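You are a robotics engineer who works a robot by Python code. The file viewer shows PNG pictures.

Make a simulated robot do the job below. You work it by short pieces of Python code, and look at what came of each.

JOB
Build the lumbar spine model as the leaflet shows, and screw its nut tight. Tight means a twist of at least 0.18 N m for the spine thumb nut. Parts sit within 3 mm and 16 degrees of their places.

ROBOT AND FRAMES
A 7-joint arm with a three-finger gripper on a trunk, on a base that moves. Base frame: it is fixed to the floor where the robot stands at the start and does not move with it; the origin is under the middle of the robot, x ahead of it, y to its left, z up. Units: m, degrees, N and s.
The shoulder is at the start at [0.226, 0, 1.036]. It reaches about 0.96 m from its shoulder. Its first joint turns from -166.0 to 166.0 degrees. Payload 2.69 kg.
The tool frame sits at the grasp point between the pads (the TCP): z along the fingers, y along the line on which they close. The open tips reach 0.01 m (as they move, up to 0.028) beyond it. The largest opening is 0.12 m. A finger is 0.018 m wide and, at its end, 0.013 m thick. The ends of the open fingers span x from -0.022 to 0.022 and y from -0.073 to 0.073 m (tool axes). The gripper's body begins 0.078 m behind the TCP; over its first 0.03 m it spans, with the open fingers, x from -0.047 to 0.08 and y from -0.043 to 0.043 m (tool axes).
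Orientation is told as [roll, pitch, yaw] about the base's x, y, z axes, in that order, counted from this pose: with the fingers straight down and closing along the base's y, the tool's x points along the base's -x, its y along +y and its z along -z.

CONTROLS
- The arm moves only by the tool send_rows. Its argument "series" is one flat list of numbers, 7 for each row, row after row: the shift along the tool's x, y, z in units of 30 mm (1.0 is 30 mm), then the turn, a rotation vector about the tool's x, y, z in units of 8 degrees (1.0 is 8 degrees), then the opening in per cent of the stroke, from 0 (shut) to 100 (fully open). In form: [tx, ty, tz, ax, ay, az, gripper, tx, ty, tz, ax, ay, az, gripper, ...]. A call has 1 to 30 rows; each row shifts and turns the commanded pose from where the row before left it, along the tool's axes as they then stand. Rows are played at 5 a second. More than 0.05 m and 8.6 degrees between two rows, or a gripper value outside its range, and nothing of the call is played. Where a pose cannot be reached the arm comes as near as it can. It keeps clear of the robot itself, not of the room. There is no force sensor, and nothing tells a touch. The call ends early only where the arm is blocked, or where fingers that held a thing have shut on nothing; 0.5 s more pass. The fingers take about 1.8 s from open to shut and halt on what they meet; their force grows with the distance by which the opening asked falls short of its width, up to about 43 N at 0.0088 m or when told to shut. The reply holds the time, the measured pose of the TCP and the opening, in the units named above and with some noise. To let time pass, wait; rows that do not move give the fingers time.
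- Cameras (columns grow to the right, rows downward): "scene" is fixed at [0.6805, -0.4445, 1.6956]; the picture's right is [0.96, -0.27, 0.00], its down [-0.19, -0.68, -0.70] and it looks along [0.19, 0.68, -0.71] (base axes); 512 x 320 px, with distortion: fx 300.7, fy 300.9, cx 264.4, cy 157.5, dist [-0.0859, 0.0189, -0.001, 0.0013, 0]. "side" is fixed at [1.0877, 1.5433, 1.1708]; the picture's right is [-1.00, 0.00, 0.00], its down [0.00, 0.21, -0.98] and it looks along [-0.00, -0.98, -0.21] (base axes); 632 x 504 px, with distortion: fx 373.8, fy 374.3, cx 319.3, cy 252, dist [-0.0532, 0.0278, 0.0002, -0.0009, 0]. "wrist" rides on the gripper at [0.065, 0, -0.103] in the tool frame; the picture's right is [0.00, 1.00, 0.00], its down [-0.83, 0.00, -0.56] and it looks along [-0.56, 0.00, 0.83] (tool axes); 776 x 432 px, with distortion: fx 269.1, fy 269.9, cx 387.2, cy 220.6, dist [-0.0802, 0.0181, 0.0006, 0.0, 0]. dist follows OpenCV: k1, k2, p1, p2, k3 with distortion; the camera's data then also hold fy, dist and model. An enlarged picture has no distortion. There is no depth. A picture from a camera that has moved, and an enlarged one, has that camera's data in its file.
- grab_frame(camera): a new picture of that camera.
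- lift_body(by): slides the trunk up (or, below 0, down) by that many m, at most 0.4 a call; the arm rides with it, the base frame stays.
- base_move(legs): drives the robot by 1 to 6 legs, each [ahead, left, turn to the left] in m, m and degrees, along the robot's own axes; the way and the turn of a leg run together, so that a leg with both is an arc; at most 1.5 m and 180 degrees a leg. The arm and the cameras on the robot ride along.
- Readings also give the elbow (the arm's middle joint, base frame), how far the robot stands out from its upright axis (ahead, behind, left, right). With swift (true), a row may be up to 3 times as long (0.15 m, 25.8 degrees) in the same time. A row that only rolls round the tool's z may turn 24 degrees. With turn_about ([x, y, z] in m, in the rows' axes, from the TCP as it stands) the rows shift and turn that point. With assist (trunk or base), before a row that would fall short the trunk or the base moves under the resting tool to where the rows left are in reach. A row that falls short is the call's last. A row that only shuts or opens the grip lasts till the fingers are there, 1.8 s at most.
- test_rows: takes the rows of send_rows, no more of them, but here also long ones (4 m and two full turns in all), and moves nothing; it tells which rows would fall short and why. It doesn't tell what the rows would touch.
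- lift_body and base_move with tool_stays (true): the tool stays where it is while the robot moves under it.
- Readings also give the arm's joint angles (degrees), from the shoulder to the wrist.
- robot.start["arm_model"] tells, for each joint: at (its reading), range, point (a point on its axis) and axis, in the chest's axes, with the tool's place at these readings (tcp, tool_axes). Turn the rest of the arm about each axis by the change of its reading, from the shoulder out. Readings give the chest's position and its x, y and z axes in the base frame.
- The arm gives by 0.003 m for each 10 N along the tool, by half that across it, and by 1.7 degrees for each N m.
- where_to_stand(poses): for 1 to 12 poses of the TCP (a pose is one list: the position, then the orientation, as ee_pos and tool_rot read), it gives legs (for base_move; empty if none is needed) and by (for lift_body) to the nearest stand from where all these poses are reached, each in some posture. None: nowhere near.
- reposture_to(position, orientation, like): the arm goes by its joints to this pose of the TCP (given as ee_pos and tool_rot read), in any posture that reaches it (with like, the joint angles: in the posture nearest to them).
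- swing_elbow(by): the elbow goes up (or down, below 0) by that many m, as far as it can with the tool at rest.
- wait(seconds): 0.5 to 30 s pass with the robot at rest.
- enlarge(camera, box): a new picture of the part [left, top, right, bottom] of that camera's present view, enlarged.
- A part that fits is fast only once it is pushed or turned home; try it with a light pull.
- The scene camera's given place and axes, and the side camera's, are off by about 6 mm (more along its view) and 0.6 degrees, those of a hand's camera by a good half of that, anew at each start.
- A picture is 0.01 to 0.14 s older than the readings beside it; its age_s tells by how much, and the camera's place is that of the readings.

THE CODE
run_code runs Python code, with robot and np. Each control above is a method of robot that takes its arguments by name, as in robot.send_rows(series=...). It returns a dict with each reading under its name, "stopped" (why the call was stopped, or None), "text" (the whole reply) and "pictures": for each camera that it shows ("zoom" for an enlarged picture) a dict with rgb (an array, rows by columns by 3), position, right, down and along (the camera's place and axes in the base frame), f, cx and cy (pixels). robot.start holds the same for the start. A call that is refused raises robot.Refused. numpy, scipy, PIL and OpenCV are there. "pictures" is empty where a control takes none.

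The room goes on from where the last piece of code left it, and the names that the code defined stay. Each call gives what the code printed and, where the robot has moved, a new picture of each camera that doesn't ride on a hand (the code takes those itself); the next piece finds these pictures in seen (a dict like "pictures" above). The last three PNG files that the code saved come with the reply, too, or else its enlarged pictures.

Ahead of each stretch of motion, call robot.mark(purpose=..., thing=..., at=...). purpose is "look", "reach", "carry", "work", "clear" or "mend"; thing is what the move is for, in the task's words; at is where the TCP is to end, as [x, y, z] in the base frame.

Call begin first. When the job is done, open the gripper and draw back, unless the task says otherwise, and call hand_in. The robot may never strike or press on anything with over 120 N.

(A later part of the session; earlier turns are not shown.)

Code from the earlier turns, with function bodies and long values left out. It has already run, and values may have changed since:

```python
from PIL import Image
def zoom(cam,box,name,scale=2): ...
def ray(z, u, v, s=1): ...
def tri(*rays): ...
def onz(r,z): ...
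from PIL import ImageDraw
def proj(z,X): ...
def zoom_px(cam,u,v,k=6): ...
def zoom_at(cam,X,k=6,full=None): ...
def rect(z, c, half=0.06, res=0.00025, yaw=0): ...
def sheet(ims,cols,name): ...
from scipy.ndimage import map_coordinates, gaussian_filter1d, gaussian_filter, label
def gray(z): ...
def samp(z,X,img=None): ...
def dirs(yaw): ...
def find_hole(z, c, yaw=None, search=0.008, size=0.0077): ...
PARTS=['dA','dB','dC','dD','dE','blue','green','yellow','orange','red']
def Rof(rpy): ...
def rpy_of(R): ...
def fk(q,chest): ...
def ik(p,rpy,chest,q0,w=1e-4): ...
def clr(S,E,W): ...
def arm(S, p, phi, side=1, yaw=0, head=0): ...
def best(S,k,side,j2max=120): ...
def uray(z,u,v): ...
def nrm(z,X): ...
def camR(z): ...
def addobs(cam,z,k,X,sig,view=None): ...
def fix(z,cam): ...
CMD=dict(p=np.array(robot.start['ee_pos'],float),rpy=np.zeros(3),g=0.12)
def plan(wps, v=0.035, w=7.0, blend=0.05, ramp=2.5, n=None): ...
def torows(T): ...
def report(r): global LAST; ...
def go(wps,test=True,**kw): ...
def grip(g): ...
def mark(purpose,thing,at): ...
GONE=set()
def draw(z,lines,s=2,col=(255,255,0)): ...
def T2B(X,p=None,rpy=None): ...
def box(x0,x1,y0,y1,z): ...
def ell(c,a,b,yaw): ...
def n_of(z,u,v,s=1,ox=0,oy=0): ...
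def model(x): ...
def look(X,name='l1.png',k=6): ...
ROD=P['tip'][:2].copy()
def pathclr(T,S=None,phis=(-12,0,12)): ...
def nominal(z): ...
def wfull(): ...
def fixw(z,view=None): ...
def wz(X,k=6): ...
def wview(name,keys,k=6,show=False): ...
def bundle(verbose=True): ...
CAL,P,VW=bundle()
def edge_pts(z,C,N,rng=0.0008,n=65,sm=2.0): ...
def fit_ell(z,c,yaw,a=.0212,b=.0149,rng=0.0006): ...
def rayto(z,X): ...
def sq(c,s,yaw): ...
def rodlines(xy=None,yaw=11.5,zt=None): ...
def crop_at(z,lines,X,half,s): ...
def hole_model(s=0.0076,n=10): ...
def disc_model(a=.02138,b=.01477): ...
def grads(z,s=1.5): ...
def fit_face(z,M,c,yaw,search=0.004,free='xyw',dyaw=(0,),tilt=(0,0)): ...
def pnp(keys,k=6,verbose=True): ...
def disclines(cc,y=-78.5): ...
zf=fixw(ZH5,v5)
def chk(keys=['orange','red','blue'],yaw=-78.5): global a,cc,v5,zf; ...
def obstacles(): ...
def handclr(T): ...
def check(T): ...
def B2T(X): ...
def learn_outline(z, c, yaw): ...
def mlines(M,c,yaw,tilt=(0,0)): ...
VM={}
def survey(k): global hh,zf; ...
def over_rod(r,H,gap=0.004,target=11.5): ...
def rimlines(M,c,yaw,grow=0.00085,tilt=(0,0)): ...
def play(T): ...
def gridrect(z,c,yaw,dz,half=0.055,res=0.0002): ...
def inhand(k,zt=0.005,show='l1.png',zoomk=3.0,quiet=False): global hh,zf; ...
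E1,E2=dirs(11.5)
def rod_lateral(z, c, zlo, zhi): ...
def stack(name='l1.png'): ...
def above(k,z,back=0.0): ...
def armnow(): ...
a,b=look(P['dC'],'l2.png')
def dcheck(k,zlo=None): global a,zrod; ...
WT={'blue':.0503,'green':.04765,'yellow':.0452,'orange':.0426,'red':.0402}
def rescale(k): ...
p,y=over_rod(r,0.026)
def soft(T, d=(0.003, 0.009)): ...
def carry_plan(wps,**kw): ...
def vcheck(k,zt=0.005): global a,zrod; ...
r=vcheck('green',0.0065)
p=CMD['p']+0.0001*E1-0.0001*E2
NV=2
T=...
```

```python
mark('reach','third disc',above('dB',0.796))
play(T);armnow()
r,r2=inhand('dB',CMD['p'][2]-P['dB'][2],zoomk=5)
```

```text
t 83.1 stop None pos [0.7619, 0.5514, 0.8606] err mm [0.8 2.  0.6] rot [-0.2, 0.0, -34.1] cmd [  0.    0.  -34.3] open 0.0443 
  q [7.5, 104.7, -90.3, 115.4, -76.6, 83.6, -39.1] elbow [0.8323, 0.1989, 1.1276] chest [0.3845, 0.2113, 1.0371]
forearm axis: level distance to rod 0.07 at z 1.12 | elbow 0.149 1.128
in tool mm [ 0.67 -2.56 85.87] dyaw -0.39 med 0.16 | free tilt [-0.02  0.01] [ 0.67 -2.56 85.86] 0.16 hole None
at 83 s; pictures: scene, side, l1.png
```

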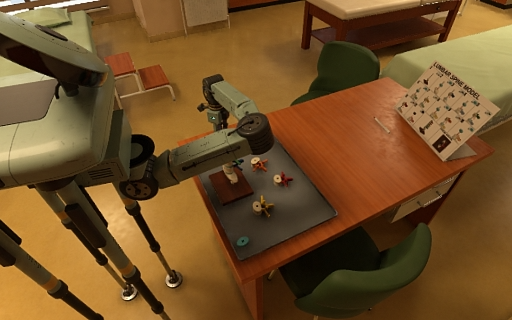

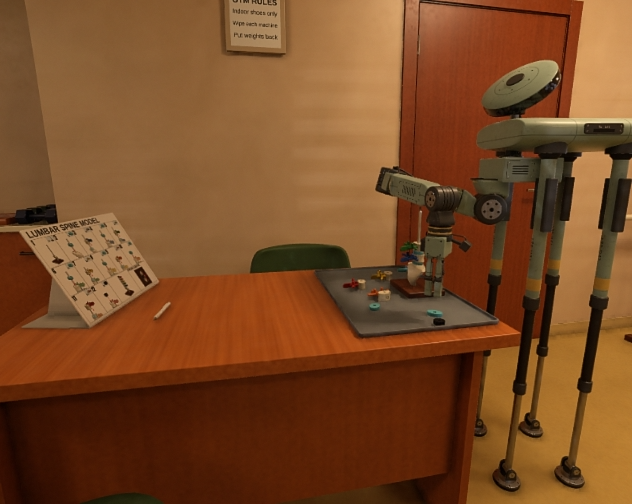

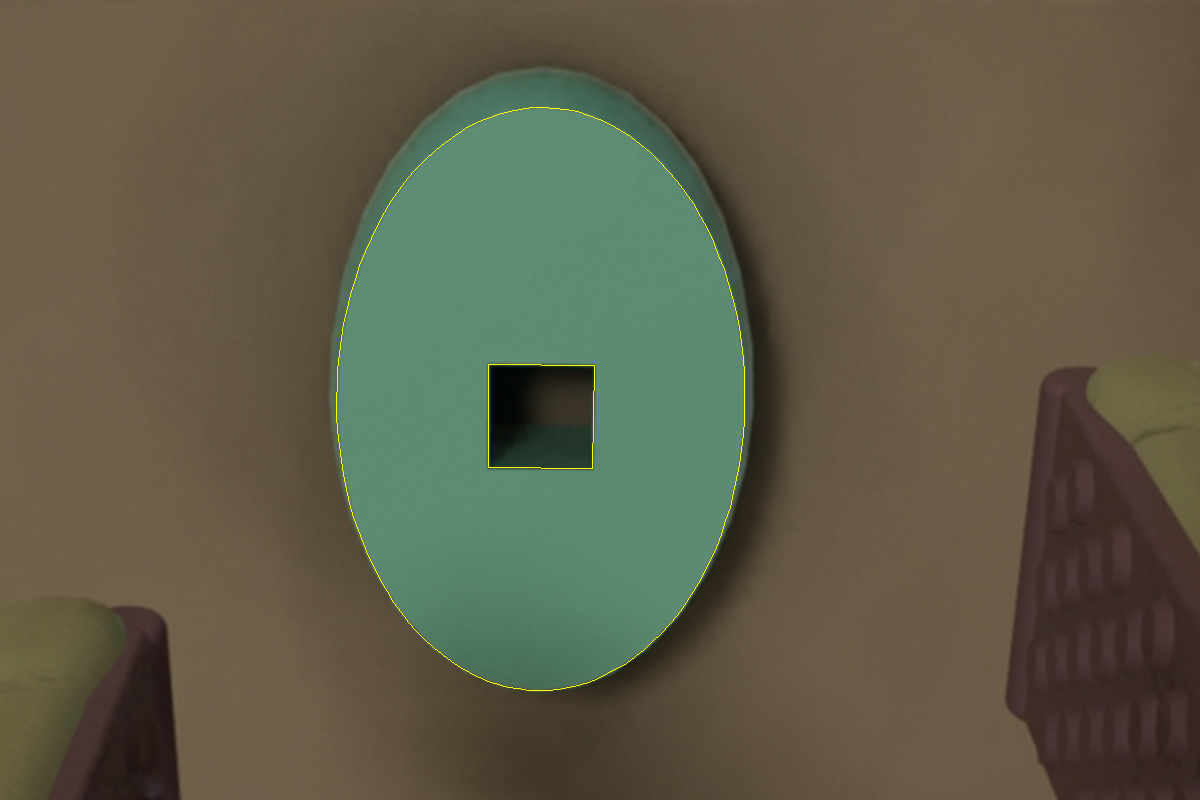

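```python
go([(T2B([0.0004,-0.0013,0.0647]),-34.5,None)],v=0.02)
grip(0.022)
r,r2=inhand('dB',0.0205,zoomk=4);armnow()
a=zoom_at('side',P['tip']);draw(fix(a,'side'),rodlines()[:3],2).save('l2.png')
GONE.add('dB')
SYS=np.array([-0.0003,-0.0003,-0.001])
p,y=over_rod(r,0.010,0.004,-78.5);print(p,y)
T=plan([(CMD['p']+[0,0,0.10],None,None),([0.77,0.50,1.02],-60,None),([0.765,0.40,1.105],y,None),(p+[0,0,0.02],None,None),(p,None,None)],v=0.032,blend=[0.04,0.06,0.04,0.016],ramp=3.5)
check(T)
```

```text
t 84.8 stop None pos [0.7599, 0.5491, 0.7932] err mm [-0.1  0.5 -2.1] rot [-0.1, 0.0, -34.5] cmd [  0.    0.  -34.5] open 0.0443 
  q [6.5, 100.5, -97.6, 117.0, -83.8, 78.7, -36.6] elbow [0.8406, 0.2037, 1.0988] chest [0.3845, 0.2113, 1.0371]
t 85.9 stop None pos [0.76, 0.5493, 0.7934] err mm [ 0.   0.7 -1.9] rot [-0.2, 0.1, -34.6] cmd [  0.    0.  -34.5] open 0.0277 
  q [6.5, 100.5, -97.6, 116.9, -83.7, 78.7, -36.7] elbow [0.8406, 0.2037, 1.0988] chest [0.3845, 0.2113, 1.0371]
in tool mm [-0.96 -1.12 20.4 ] dyaw -0.35 med 0.2 | free tilt [0.02 0.06] [-0.94 -1.12 20.37] 0.2 hole None
forearm axis: level distance to rod 0.074 at z 1.073 | elbow 0.148 1.098
[0.759  0.3268 1.0864] -78.15
18 every row is in reach 
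arm [18, 19, 20, 22, 24, 30, 41, 56, 72, 89, 108, 127, 147, 164, 179, 190, 185, 180] 
hand [96, 96, 96, 98, 104, 114, 119, 111, 102, 99, 101, 90, 68, 45, 29, 25, 15, 11]
at 86 s; pictures: scene, side, l1.png, l2.png
```

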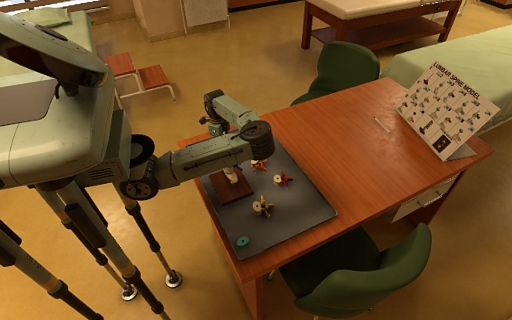

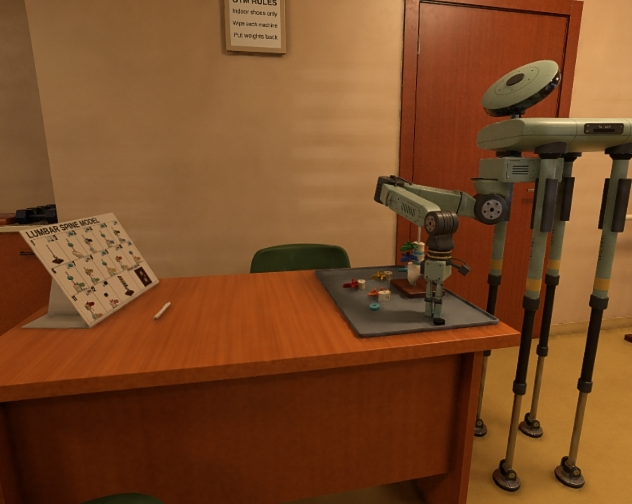

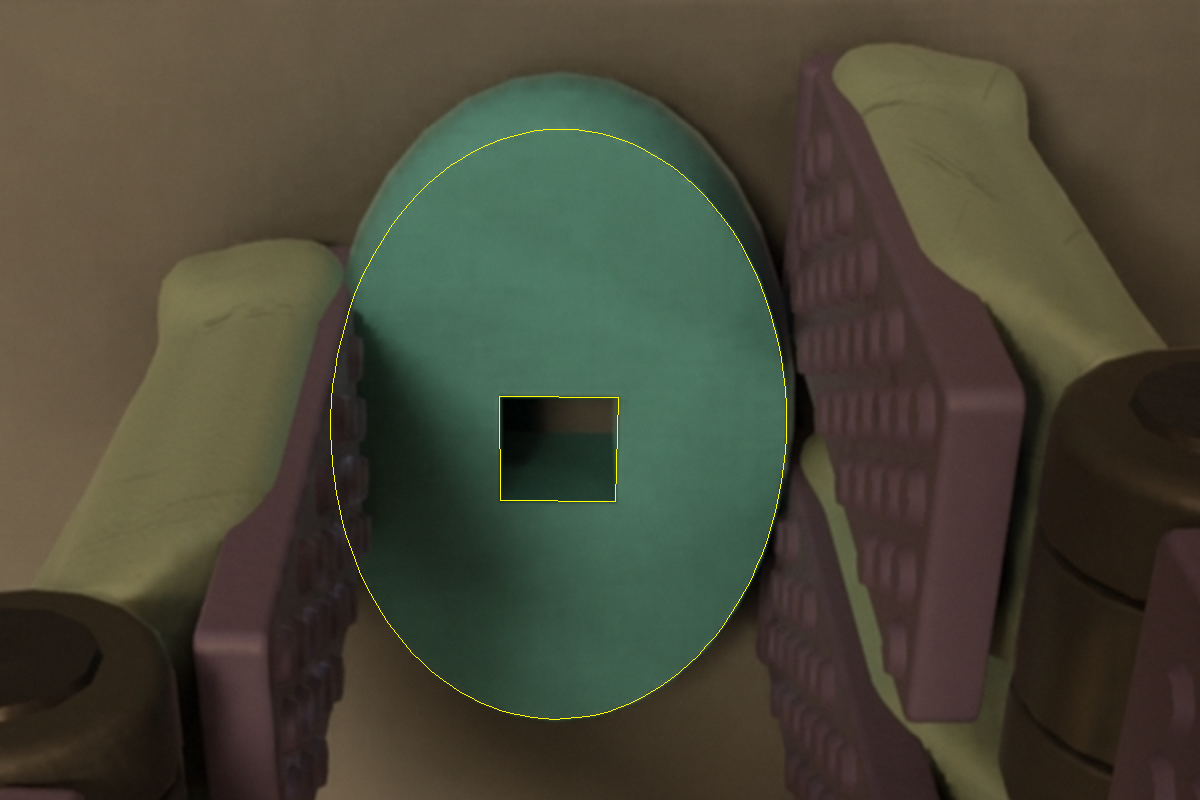

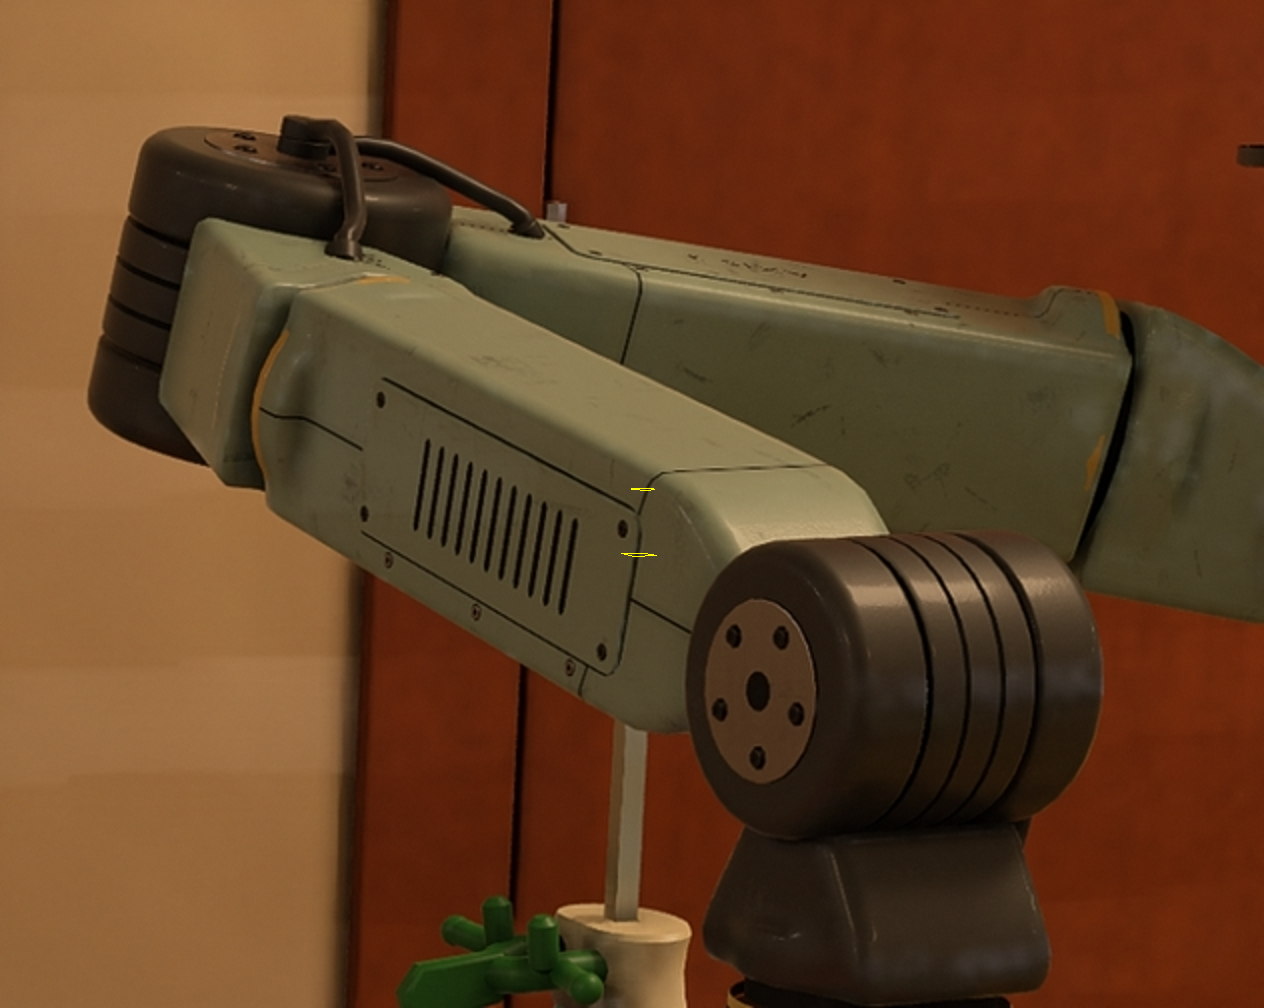

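```python
mark('carry','third disc',[*p[:2],0.984])
play(T)
r=dcheck('dB')
```

```text
t 89.9 stop None pos [0.7592, 0.3272, 1.086] err mm [ 0.2  0.4 -0.4] rot [-0.1, 0.1, -78.0] cmd [  0.    0.  -78.2] open 0.0277 
  q [47.7, 112.9, -51.5, 121.7, -48.6, 106.4, -14.0] elbow [0.7198, -0.0114, 1.1968] chest [0.3845, 0.2113, 1.0371]
in tool mm [-0.94 -1.12 20.45] dyaw -0.53 med 0.26 | free tilt [ 0.26 -0.21] [-1.01 -1.13 20.61] 0.26 hole None
rod lateral mm -0.08 slope -0.004 w 0.00355 score 1.35
at 90 s; pictures: scene, side, l1.png
```

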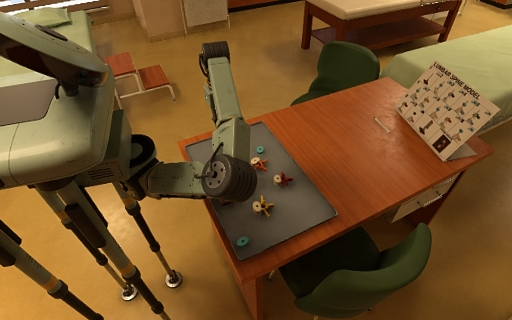

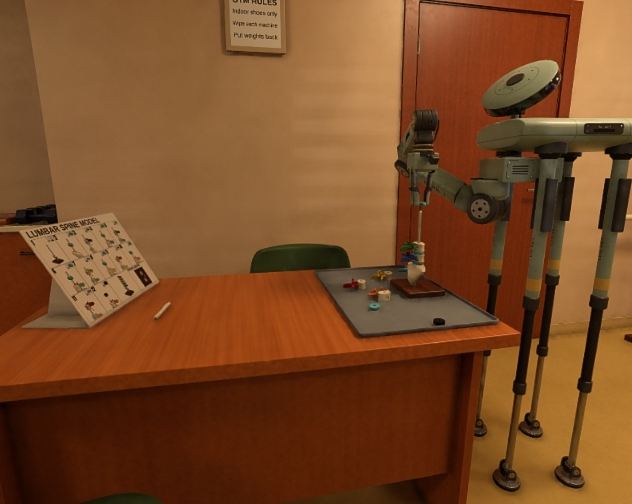

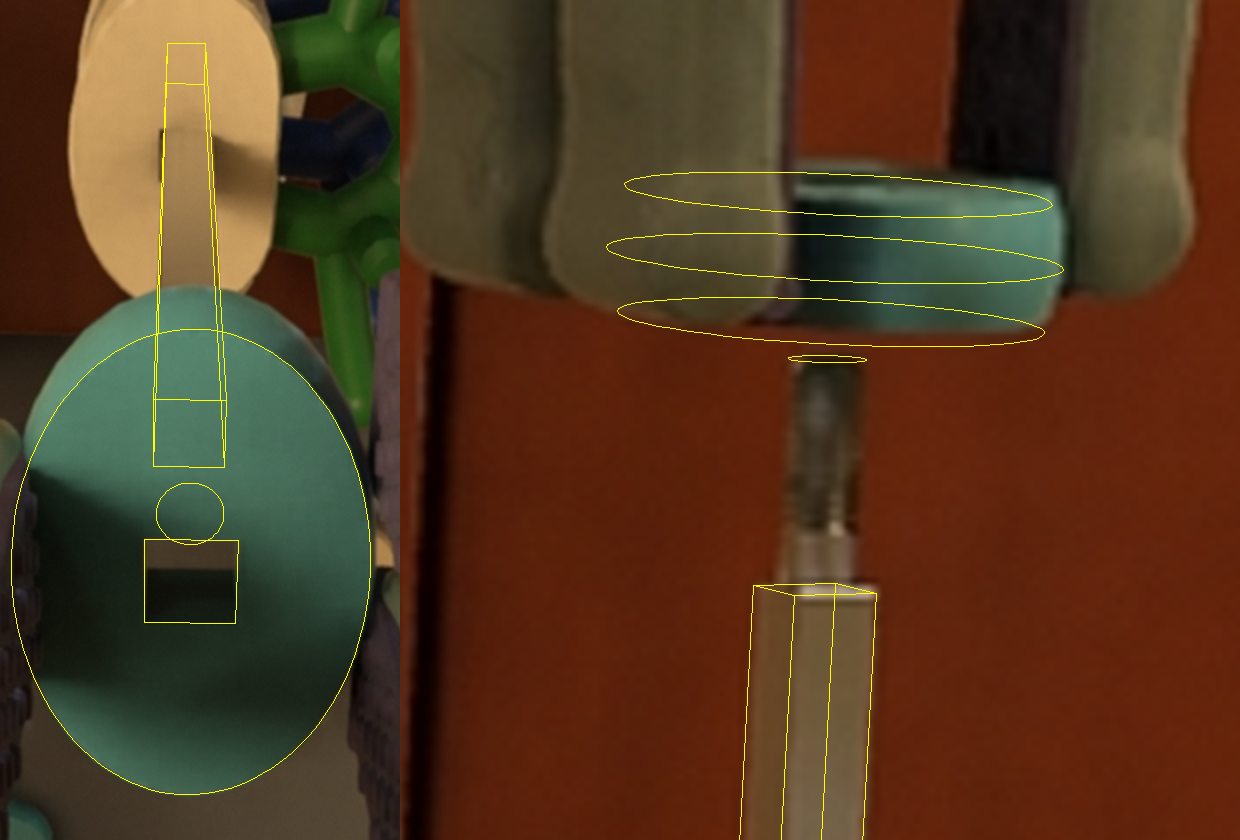

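```python
def thread(k,zt,dxy,zend,d1=0.029):
    p=CMD['p']+dxy
    go([(p-[0,0,0.003],None,None),(p-[0,0,d1],None,None)],v=0.0048,blend=0.001,ramp=1)
    r=dcheck(k) if k[0]=='d' else vcheck(k,zt)
    ok=LAST['ee_pos'][2]-CMD['p'][2]<0.0018 and abs(B2T(r['c'])[2]-zt)<0.0008
    print('free',ok)
    if ok and zend: go([(np.r_[p[:2],zend],None,None)],v=0.014,ramp=2.5)
    return ok
if thread('dB',0.02045,-0.0001*E1,0.983):
    mark('clear','third disc',CMD['p'])
    grip(0.042);stack('l2.png')
    T=plan([(CMD['p']-0.07*E2+[0,0,0.028],-70,0.055),(above('yellow',0.97),-25,0.06),(above('yellow',0.89),0,None),(above('yellow',0.835),None,None)],blend=[0.04,0.05,0.02],w=8,ramp=3)
    check(T)
```

```text
t 91.6 stop None pos [0.7587, 0.3283, 1.0579] err mm [-0.2  1.5  0.5] rot [-0.3, 0.0, -77.9] cmd [  0.    0.  -78.2] open 0.0277 
  q [47.9, 111.0, -54.2, 125.0, -51.0, 104.0, -13.4] elbow [0.7246, -0.0168, 1.1839] chest [0.3843, 0.2112, 1.0371]
in tool mm [-0.94 -1.15 20.47] dyaw -0.56 med 0.23 | free tilt [ 0.57 -0.26] [-1.03 -1.16 20.66] 0.22 hole None
rod lateral mm 0.0 slope -0.004 w 0.00345 score 1.56
free True
t 93.5 stop None pos [0.758, 0.3277, 0.9828] err mm [-0.9  0.9 -0.2] rot [-0.1, 0.0, -78.0] cmd [  0.    0.  -78.2] open 0.0277 
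  q [48.8, 106.0, -62.3, 133.4, -59.1, 97.7, -11.6] elbow [0.73, -0.0228, 1.1525] chest [0.3845, 0.2113, 1.0371]
t 94.3 stop None pos [0.758, 0.3277, 0.9828] err mm [-0.9  0.9 -0.2] rot [-0.1, 0.1, -78.0] cmd [  0.    0.  -78.2] open 0.0416 
  q [48.8, 106.0, -62.3, 133.4, -59.1, 97.7, -11.6] elbow [0.73, -0.0228, 1.1525] chest [0.3845, 0.2113, 1.0371]
15 every row is in reach 
arm [105, 118, 137, 148, 151, 153, 155, 156, 153, 146, 134, 120, 112, 109, 108] 
hand [11, 18, 30, 32, 27, 30, 43, 43, 45, 47, 46, 43, 43, 33, 26]
at 94 s; pictures: scene, side, l1.png, l2.png
```

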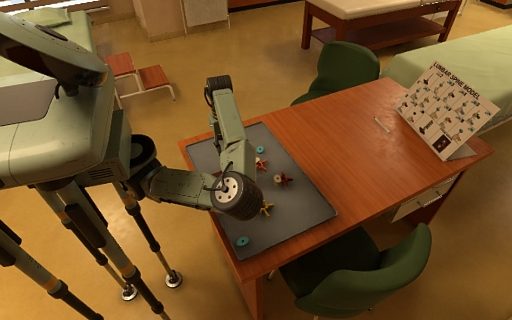

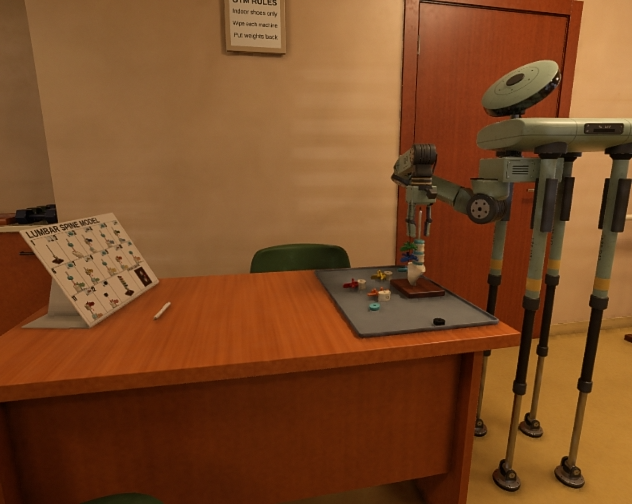

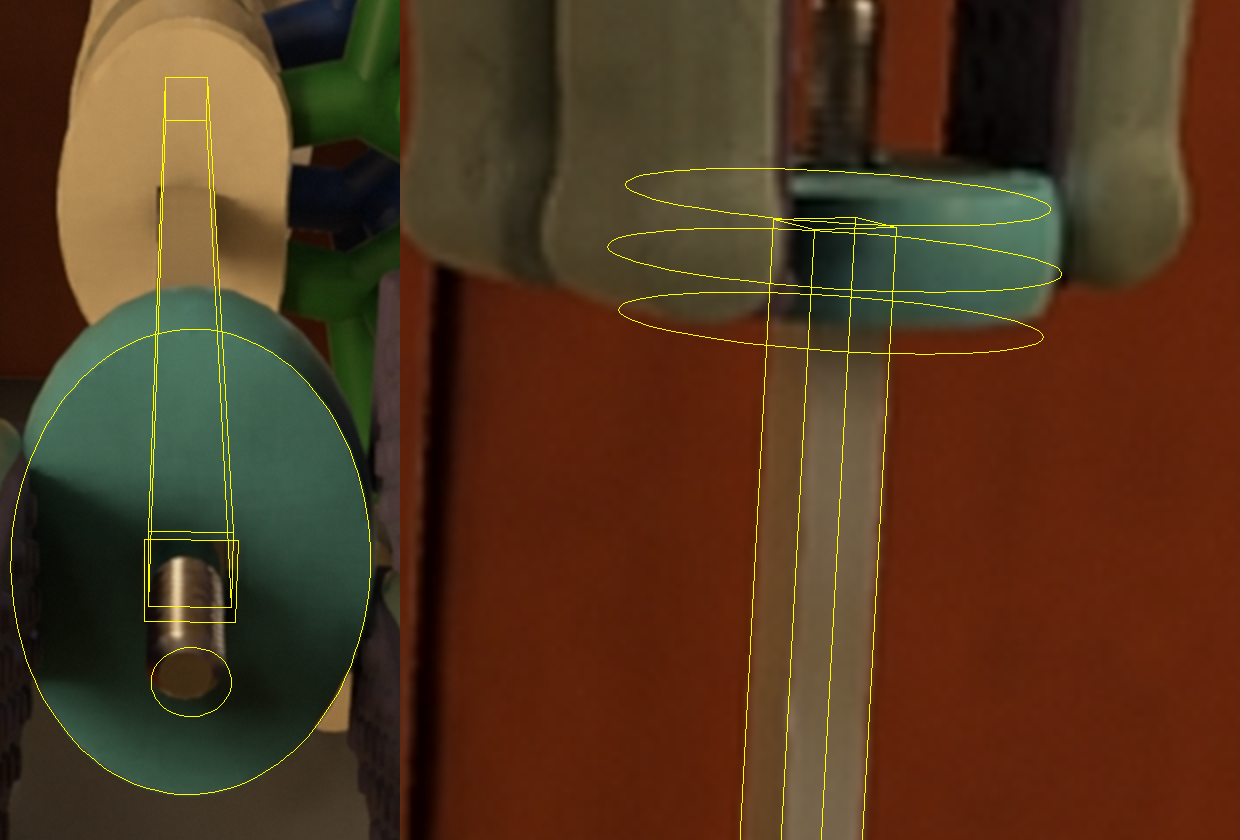

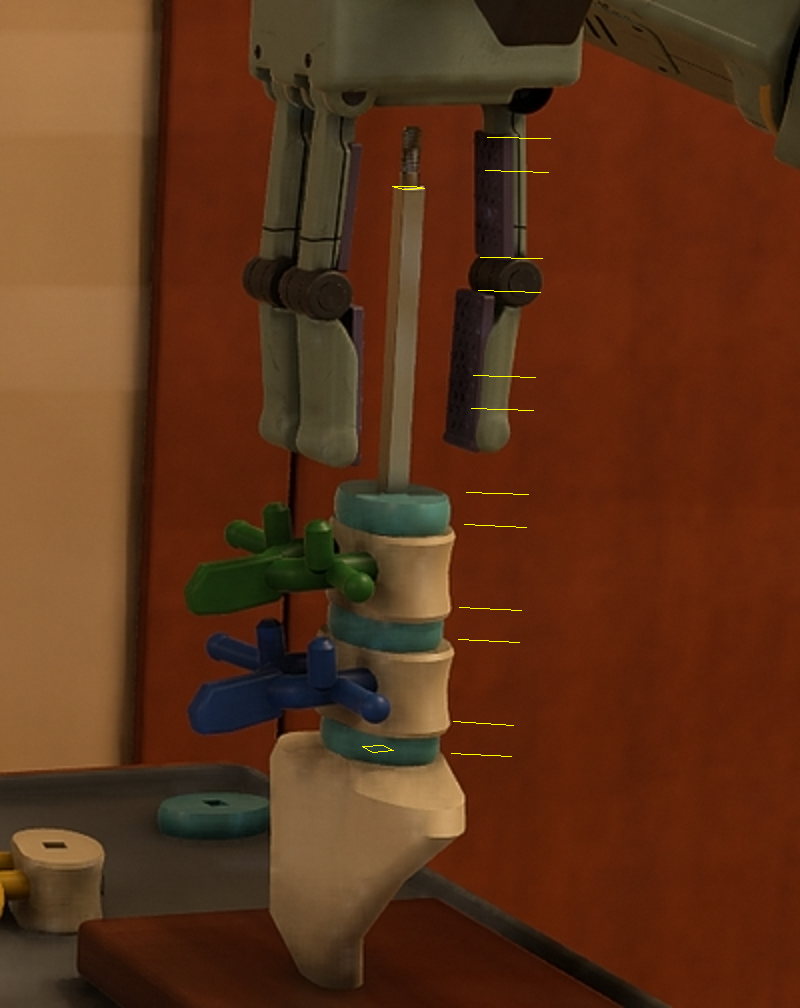

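```python
mark('reach','yellow vertebra L3',above('yellow',0.796))
play(T);armnow()
survey('yellow');rescale('yellow')
r,r2=inhand('yellow',CMD['p'][2]-P['yellow'][2],show=None)
```

```text
t 97.8 stop None pos [0.8295, 0.1877, 0.833] err mm [-1.7 -0.1 -2. ] rot [0.1, 0.2, -0.2] cmd [0. 0. 0.] open 0.0583 
  q [70.6, 92.6, -85.5, 133.8, -84.7, 91.5, -116.8] elbow [0.6376, -0.1192, 1.054] chest [0.3845, 0.2113, 1.0374]
forearm axis: level distance to rod 0.156 at z 1.069 | elbow 0.46 1.057
{'c': array([0.8331, 0.1876, 0.7913]), 'yaw': np.float64(-0.5413886697177226), 's': array([7.6533, 7.6692]), 'score': 0.9603397846221924, 'rms': 0.015717313698267565} in tool mm [-1.9264 -0.1283 43.6955]
outline x -0.0214 0.0132 width 0.0451 at x 0.0 med 0.066
{'c': array([0.8331, 0.1876, 0.7913]), 'yaw': -0.3, 'tilt': array([0., 0.]), 'med': 0.15} in tool mm [-1.925  -0.1299 43.6955]
in tool mm [-1.82 -0.13 43.53] dyaw -0.17 med 0.08 | free tilt [ 0.25 -0.38] [-1.88 -0.14 43.7 ] 0.07 hole [7.6451 7.622 ]
at 98 s; pictures: scene, side, l1.png
```

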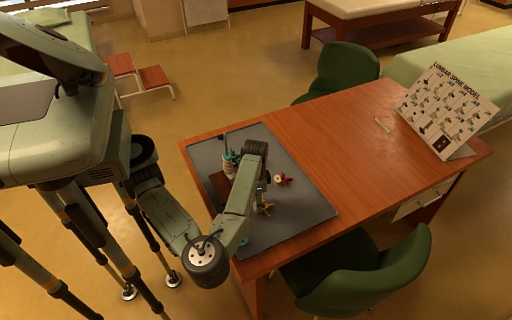

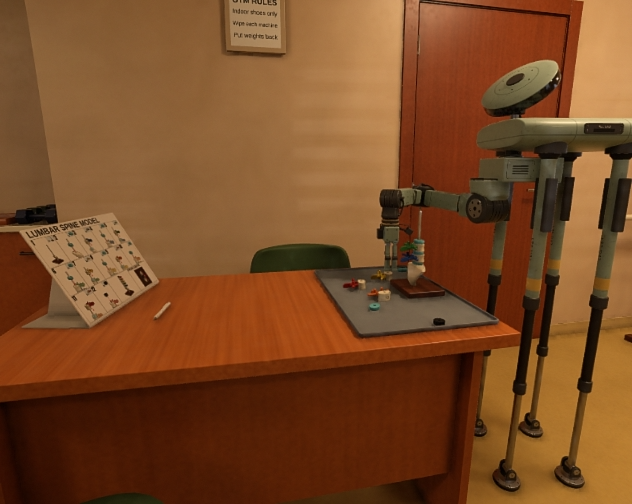

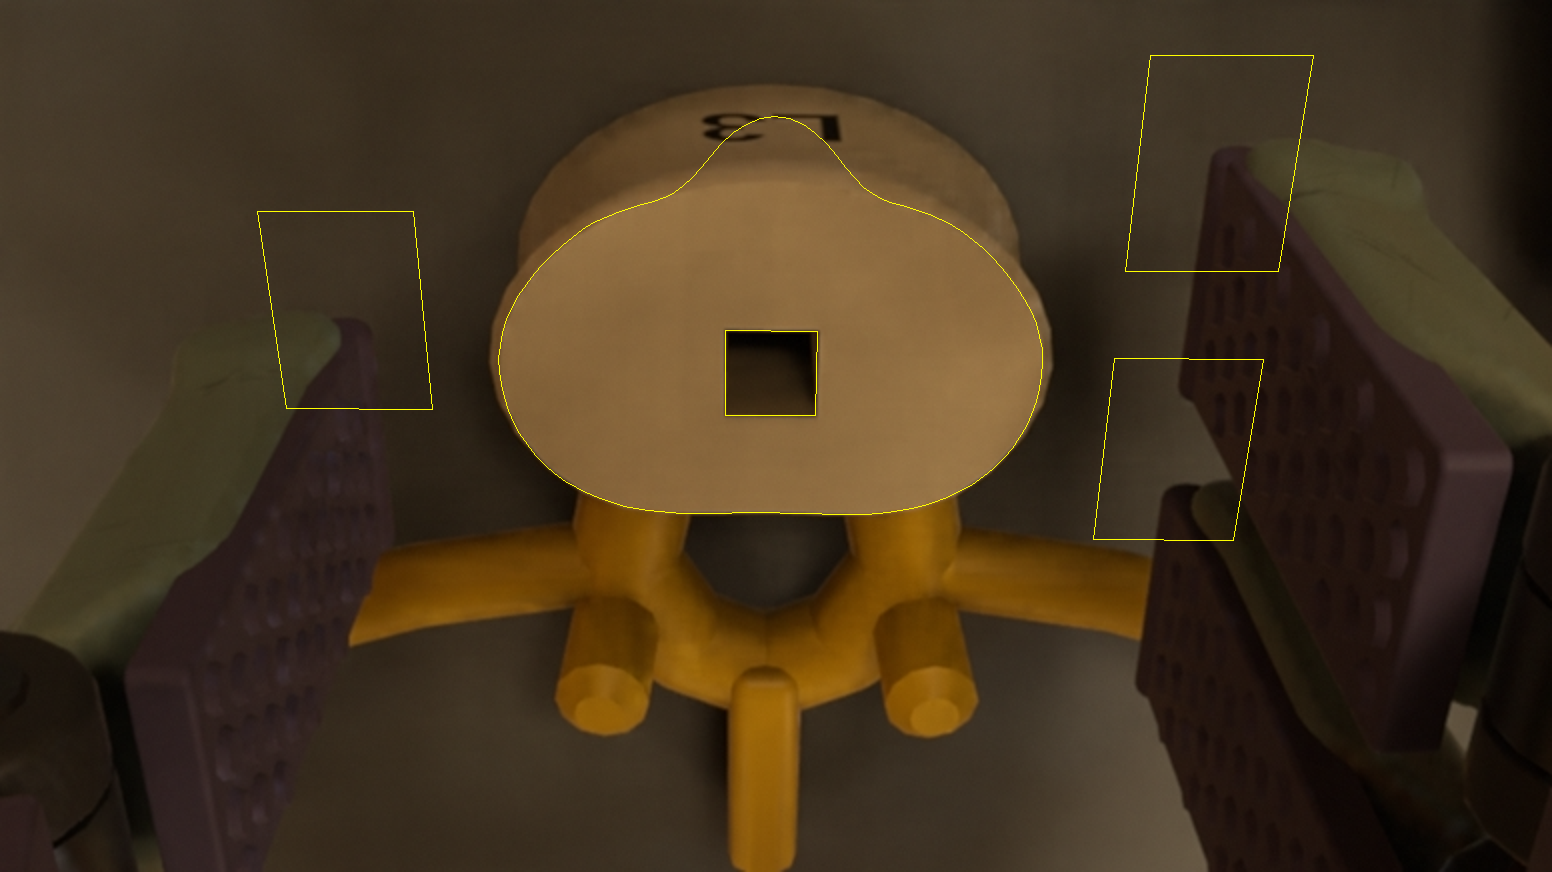

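```python
for i,k in enumerate(PARTS[5:]):
    if i<2: continue
    C=VM['blue'][0].copy();C[:120]*=[1-0.032*i,WT[k]/WT['blue'],1];t=np.roll(C[:120],-1,0)-np.roll(C[:120],1,0);N=VM['blue'][1].copy();n=np.c_[t[:,1],-t[:,0],0*t[:,0]];N[:120]=n/np.linalg.norm(n,axis=1)[:,None];VM[k]=(C,N)
r,r2=inhand('yellow',CMD['p'][2]-P['yellow'][2],show=None)
def grasp_for(k,r,turn,draw_=True):
    # tool turned by 'turn' against the part; the body's left tip goes into the notch of the two fingers
    y=r['yaw']+turn;e1,e2=dirs(y);O=rimlines(VM[k],r['c'],r['yaw'])[1];u=(O-r['c'])@e1;v=(O-r['c'])@e2
    m=v>0.012;o=np.argsort(u[m]);uu=u[m][o];vv=v[m][o];cs=np.linspace(-.005,.005,201)
    u0=cs[np.argmin(abs(np.interp(cs-.004,uu,vv)-np.interp(cs+.004,uu,vv)))];vf=np.interp(u0+.004,uu,vv);g=(vf-v.min())/2
    c=r['c']+u0*e1+(vf-g)*e2
    im=None
    if draw_:
        res=0.00016;im=Image.fromarray(rect(zf,c-[0,0,.0095],0.042,res,y)).point(lambda x:min(255,x*1.5));d=ImageDraw.Draw(im);m=(im.width-1)/2
        for B in(box(.004,.022,g,g+.013,0),box(-.022,-.004,g,g+.013,0),box(-.009,.009,-g,-g-.013,0)): d.line([(m+x/res,m-yy/res) for x,yy,_ in B],fill=(255,255,255))
        d.line([(m+(X-c)@e1/res,m-(X-c)@e2/res) for X in O],fill=(0,255,255));im=np.array(im)
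    print('turn',turn,'hole at tool x',round(u0*1000,2),'opening',round(2*g,4))
    return c,y,im
sheet([grasp_for('yellow',r,t)[2] for t in(0,4,8)],3,'l1.png')
```

```text
in tool mm [-1.72 -0.14 43.34] dyaw -0.31 med 0.07 | free tilt [0.02 0.17] [-1.69 -0.14 43.26] 0.07 hole [7.6494 7.6231]
turn 0 hole at tool x 0.25 opening 0.0462
turn 4 hole at tool x 0.95 opening 0.0462
turn 8 hole at tool x 1.7 opening 0.046
at 98 s; pictures: l1.png
```

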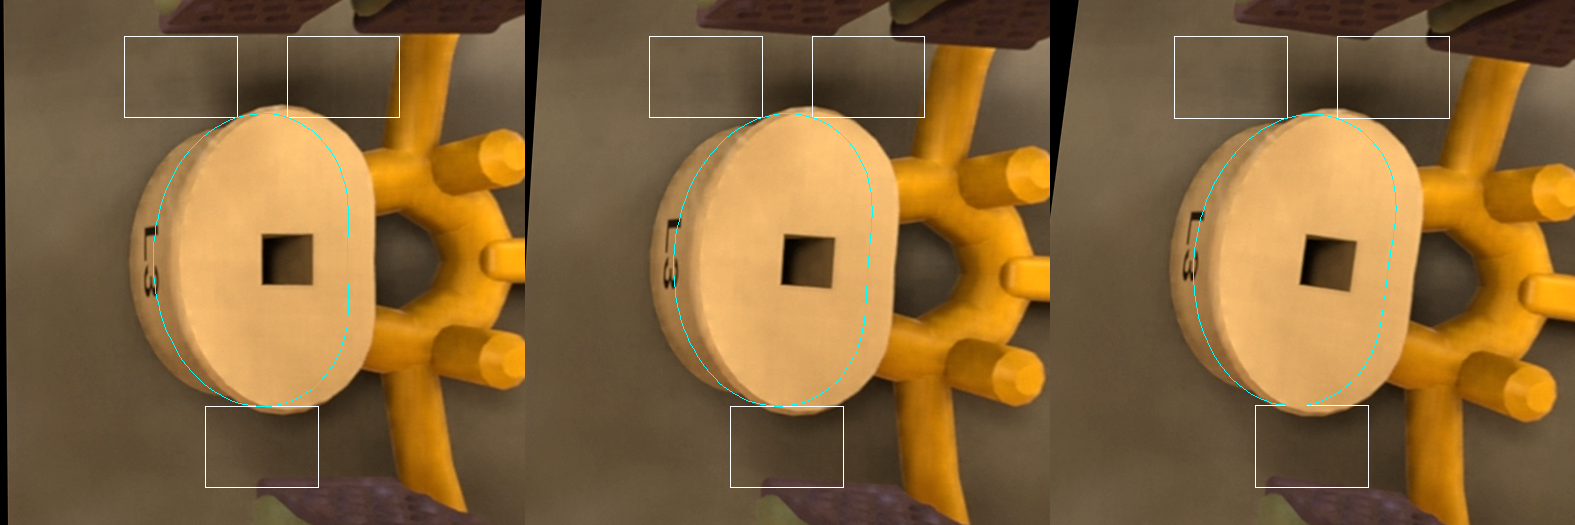

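```python
c,y,_=grasp_for('yellow',r,8,False)
d=c-CMD['p'];print(d)
p=np.r_[CMD['p'][:2]+0.5*d[:2]+0.5*(c-r['c'])[:2]-0.0003*dirs(y)[0][:2],c[2]+0.0048]
go([(p+[0,0,0.018],y,None),(p,None,None)],v=0.014,blend=0.004)
def inhand(k,zt=0.005,show='l1.png',zoomk=3.0,dy=None):
    global zf,hh
    dy=DY.get(k,0) if dy is None else dy
    wfull();zf=fixw(wz(T2B([-0.002,0,zt+0.003]),zoomk));y=CMD['rpy'][2]+dy
    if k in PARTS[5:]:
        h=find_hole(zf,T2B([-0.001,0,zt]),y,0.007);c=h['c'];y=h['yaw'] if h['score']>0.85 else y
    else:
        h=fit_face(zf,VM[k],T2B([0,-0.0005,zt]),y,0.004,'xyw',dyaw=(-3,-1.5,0,1.5,3));c=h['c'];y=h['yaw']
    cand=[]
    for dz in(-.002,-.001,0,.001,.002):
        cand.append(fit_face(zf,VM[k],onz(rayto(zf,c),c[2]+dz),y,0,'xyzw'))
    r=min(cand,key=lambda r:r['med']+np.linalg.norm(proj(zf,r['c'])-proj(zf,c))*0.1)
    r2=fit_face(zf,VM[k],r['c'],r['yaw'],0,'xyzwrp')
    print('in tool mm',(B2T(r['c'])*1000).round(2),'dyaw',round(r['yaw']-CMD['rpy'][2],2),'med',r['med'],'| free tilt',r2['tilt'],(B2T(r2['c'])*1000).round(2),r2['med'],'hole',h.get('s'))
    hh=r
    if show: draw(zf,mlines(VM[k],r['c'],r['yaw']),2).crop((200,0,1400,800)).save(show)
    return r,r2
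DY={'yellow':-8}
r,r2=inhand('yellow',0.005)
```

```text
turn 8 hole at tool x 1.7 opening 0.046
[ 0.0034 -0.0003 -0.0433]
t 99.2 stop None pos [0.8332, 0.1874, 0.7952] err mm [-0.3 -0.1 -1.3] rot [-0.1, 0.4, 7.3] cmd [0.  0.  7.7] open 0.0583 
  q [70.1, 90.2, -91.2, 133.2, -90.4, 89.3, -124.5] elbow [0.6369, -0.1174, 1.0377] chest [0.3845, 0.2113, 1.0374]
in tool mm [2.68 0.45 5.69] dyaw -7.85 med 0.14 | free tilt [ 0.14 -0.06] [2.66 0.45 5.73] 0.15 hole [7.6295 7.6614]
at 99 s; pictures: scene, side, l1.png
```

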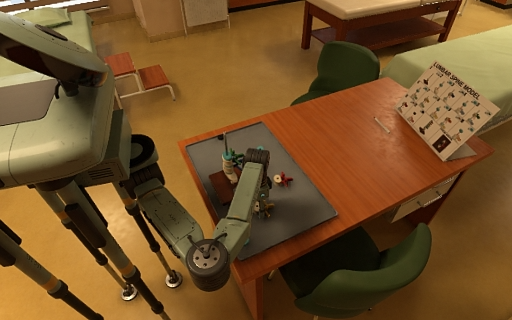

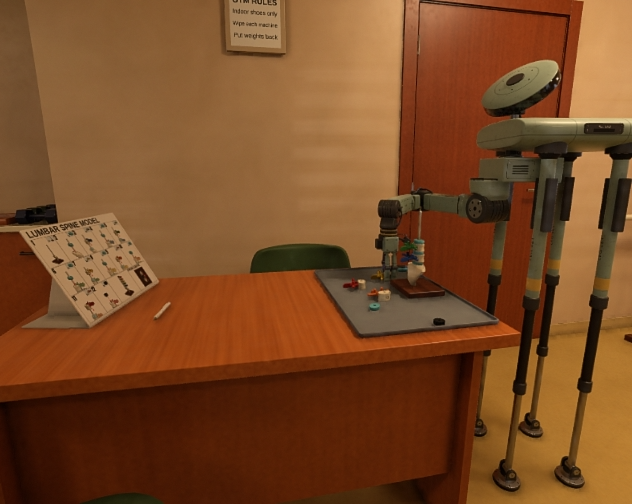

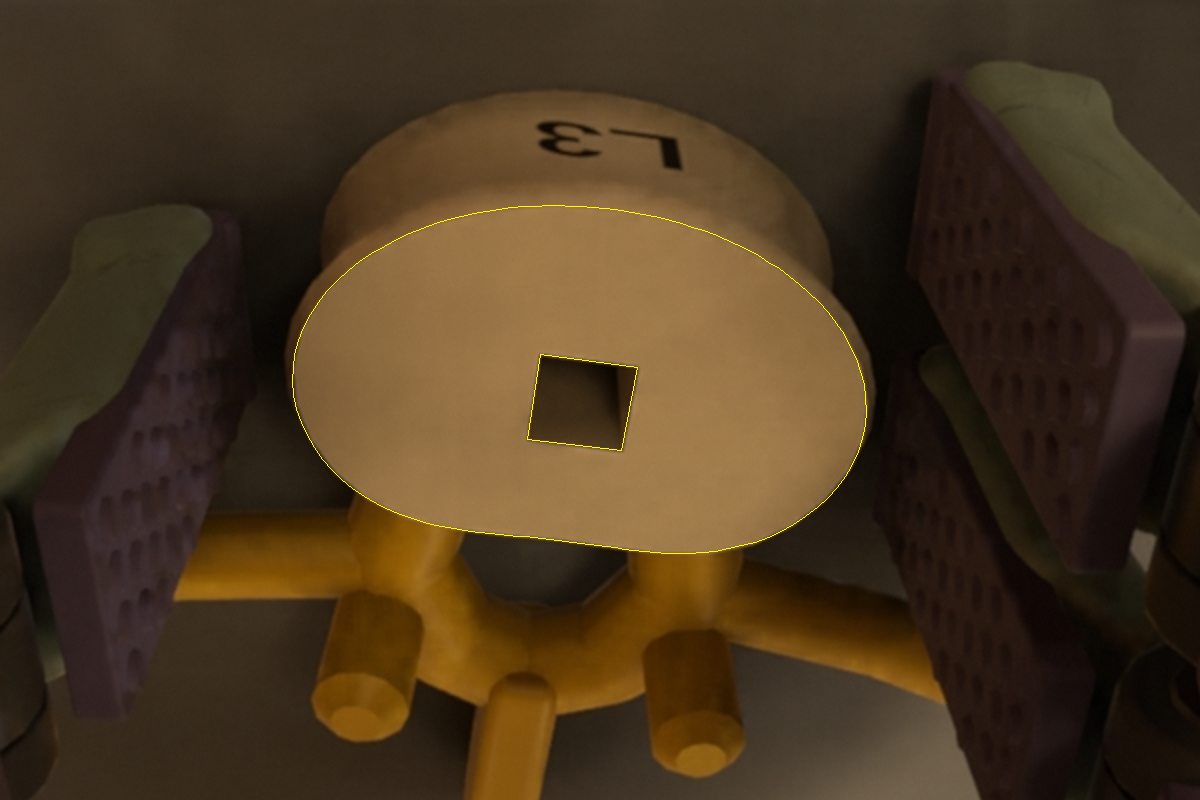

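```python
p=T2B([0.0006,0,0.0004])
play(np.array([np.r_[p,CMD['rpy'],0.055],np.r_[p,CMD['rpy'],0.034],np.r_[p,CMD['rpy'],0.034]]))
r,r2=inhand('yellow',0.005)
```

```text
t 100.6 stop None pos [0.8328, 0.187, 0.7955] err mm [-0.1 -0.5 -0.6] rot [-0.1, 0.4, 7.6] cmd [0.  0.  7.7] open 0.0457 
  q [70.1, 90.2, -91.2, 133.4, -90.4, 89.2, -124.7] elbow [0.6387, -0.119, 1.0409] chest [0.3845, 0.2113, 1.0374]
in tool mm [1.67 0.4  5.81] dyaw -8.77 med 0.15 | free tilt [0.07 0.04] [1.67 0.4  5.8 ] 0.16 hole [7.6271 7.6607]
at 101 s; pictures: scene, side, l1.png
```

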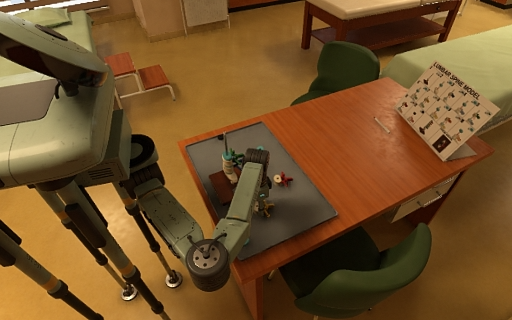

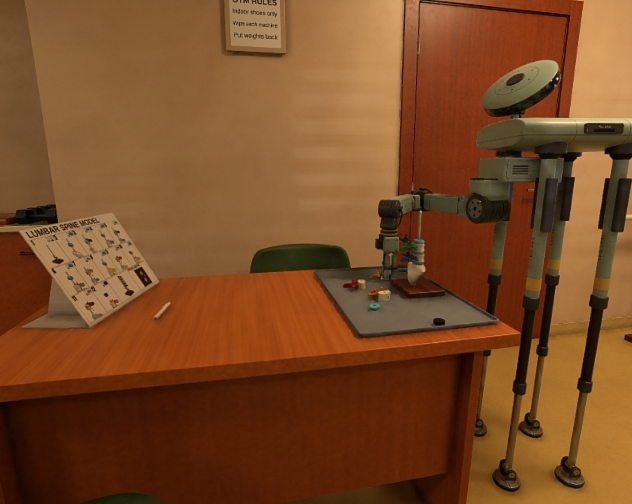

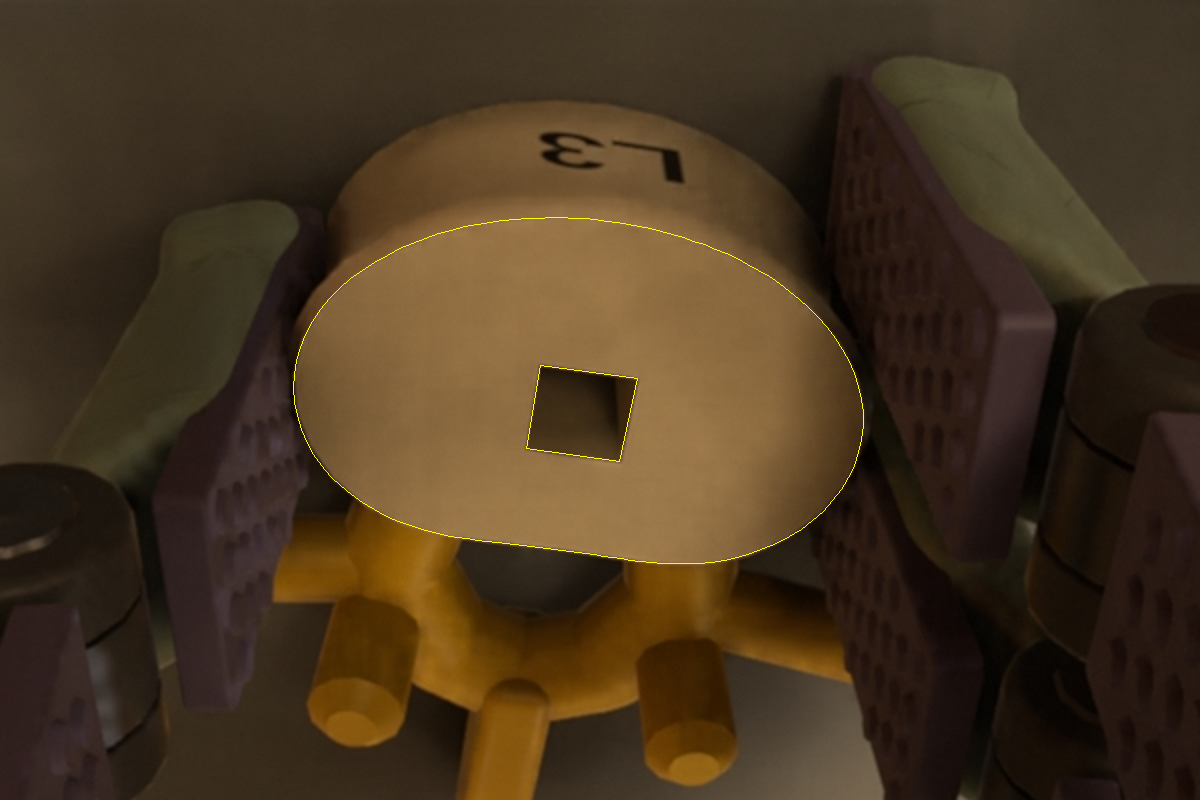

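```python
def liftoff(k,r):
    o0=B2T(r['c']);y0=r['yaw']-CMD['rpy'][2]
    go([(CMD['p']+[0,0,0.012],None,None)],v=0.007,ramp=1.5)
    r,r2=inhand(k,o0[2],show=None)
    assert np.linalg.norm(B2T(r['c'])-o0)<0.0005 and abs(r['yaw']-CMD['rpy'][2]-y0)<0.6,'shifted'
    return r
DY['yellow']=-8.7
mark('carry','yellow vertebra L3',[*ROD,0.983])
r=liftoff('yellow',r);GONE.add('yellow')
SYS=np.array([-0.0005,0.0,-0.001])
p,y=over_rod(r,0.026);print(p,y)
T=plan([(CMD['p']+[0,0,0.17],12,None),([0.805,0.245,1.115],y,None),(p+[0,0,0.021],None,None),(p,None,None)],v=0.03,blend=[0.06,0.05,0.016],ramp=3.5)
check(T);print([(round(float(np.linalg.norm(t[:2]-ROD)),3),round(float(t[2]),3)) for t in T[-12:]])
play(T)
def rod_lateral(z,c,zlo,zhi):
    yw=11.5 if CMD['rpy'][2]>-35 else -78.5
    e1,e2=dirs(yw);zs=np.linspace(zlo,zhi,40);ds=np.arange(-0.008,0.008,0.00004)
    X=np.r_[c[:2],0]-0.0035*e1+zs[:,None,None]*np.array([0,0,1.])+ds[None,:,None]*e2
    G=np.sqrt(sum(gaussian_filter1d(samp(z,X,np.log(gaussian_filter(z['rgb'][...,ch].astype(float),(1.5,0.3))+15)),5,axis=1,order=1)**2 for ch in range(3)))
    G=np.sqrt(G/G.max());cam=z['position']-np.r_[c[:2],0];cu,cv=cam@e1,cam@e2
    os=np.arange(-0.003,0.003,0.00002);ed=np.array([cv+(os+sv*.00353-cv)*(-.0035-cu)/(su*.0035-cu) for su in(-1,1) for sv in(-1,1)])
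    g=G.mean(0);sc=np.interp(ed.min(0),ds,g)+np.interp(ed.max(0),ds,g)
    print('rod lateral mm',round(os[sc.argmax()]*1000,2),'score',round(sc.max(),2));return os[sc.argmax()]
r=vcheck('yellow',0.0058)
```

```text
t 101.9 stop None pos [0.8323, 0.188, 0.808] err mm [-0.6  0.5 -0.1] rot [-0.1, 0.2, 7.6] cmd [0.  0.  7.7] open 0.0457 
  q [70.1, 91.1, -89.4, 133.3, -88.5, 90.0, -124.7] elbow [0.6359, -0.113, 1.043] chest [0.3845, 0.2113, 1.0374]
in tool mm [1.65 0.41 5.83] dyaw -8.78 med 0.16 | free tilt [0.2  0.13] [1.67 0.4  5.79] 0.17 hole [7.6771 7.7234]
[0.7596 0.3261 1.0878] 20.28
18 every row is in reach 
arm [109, 109, 111, 119, 130, 145, 160, 176, 191, 205, 219, 223, 218, 210, 202, 194, 186, 182] 
hand [33, 36, 48, 57, 60, 62, 60, 64, 77, 86, 74, 61, 45, 32, 29, 28, 21, 18]
[(0.155, 0.964), (0.149, 0.992), (0.14, 1.018), (0.128, 1.044), (0.116, 1.07), (0.1, 1.093), (0.077, 1.109), (0.049, 1.112), (0.024, 1.11), (0.006, 1.106), (0.003, 1.094), (0.003, 1.088)]
t 105.9 stop None pos [0.7589, 0.3263, 1.0886] err mm [-0.7  0.2  0.8] rot [-0.1, 0.0, 20.1] cmd [ 0.   0.  20.3] open 0.0457 
  q [50.2, 115.9, -52.4, 121.6, -47.3, 103.9, -114.7] elbow [0.7061, -0.015, 1.2159] chest [0.3841, 0.2127, 1.0382]
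in tool mm [1.6  0.42 5.9 ] dyaw -8.79 med 0.21 | free tilt [0.65 0.37] [1.66 0.4  5.76] 0.17 hole [7.6662 7.7204]
rod lateral mm 0.28 score 1.19
at 106 s; pictures: scene, side, l1.png
```

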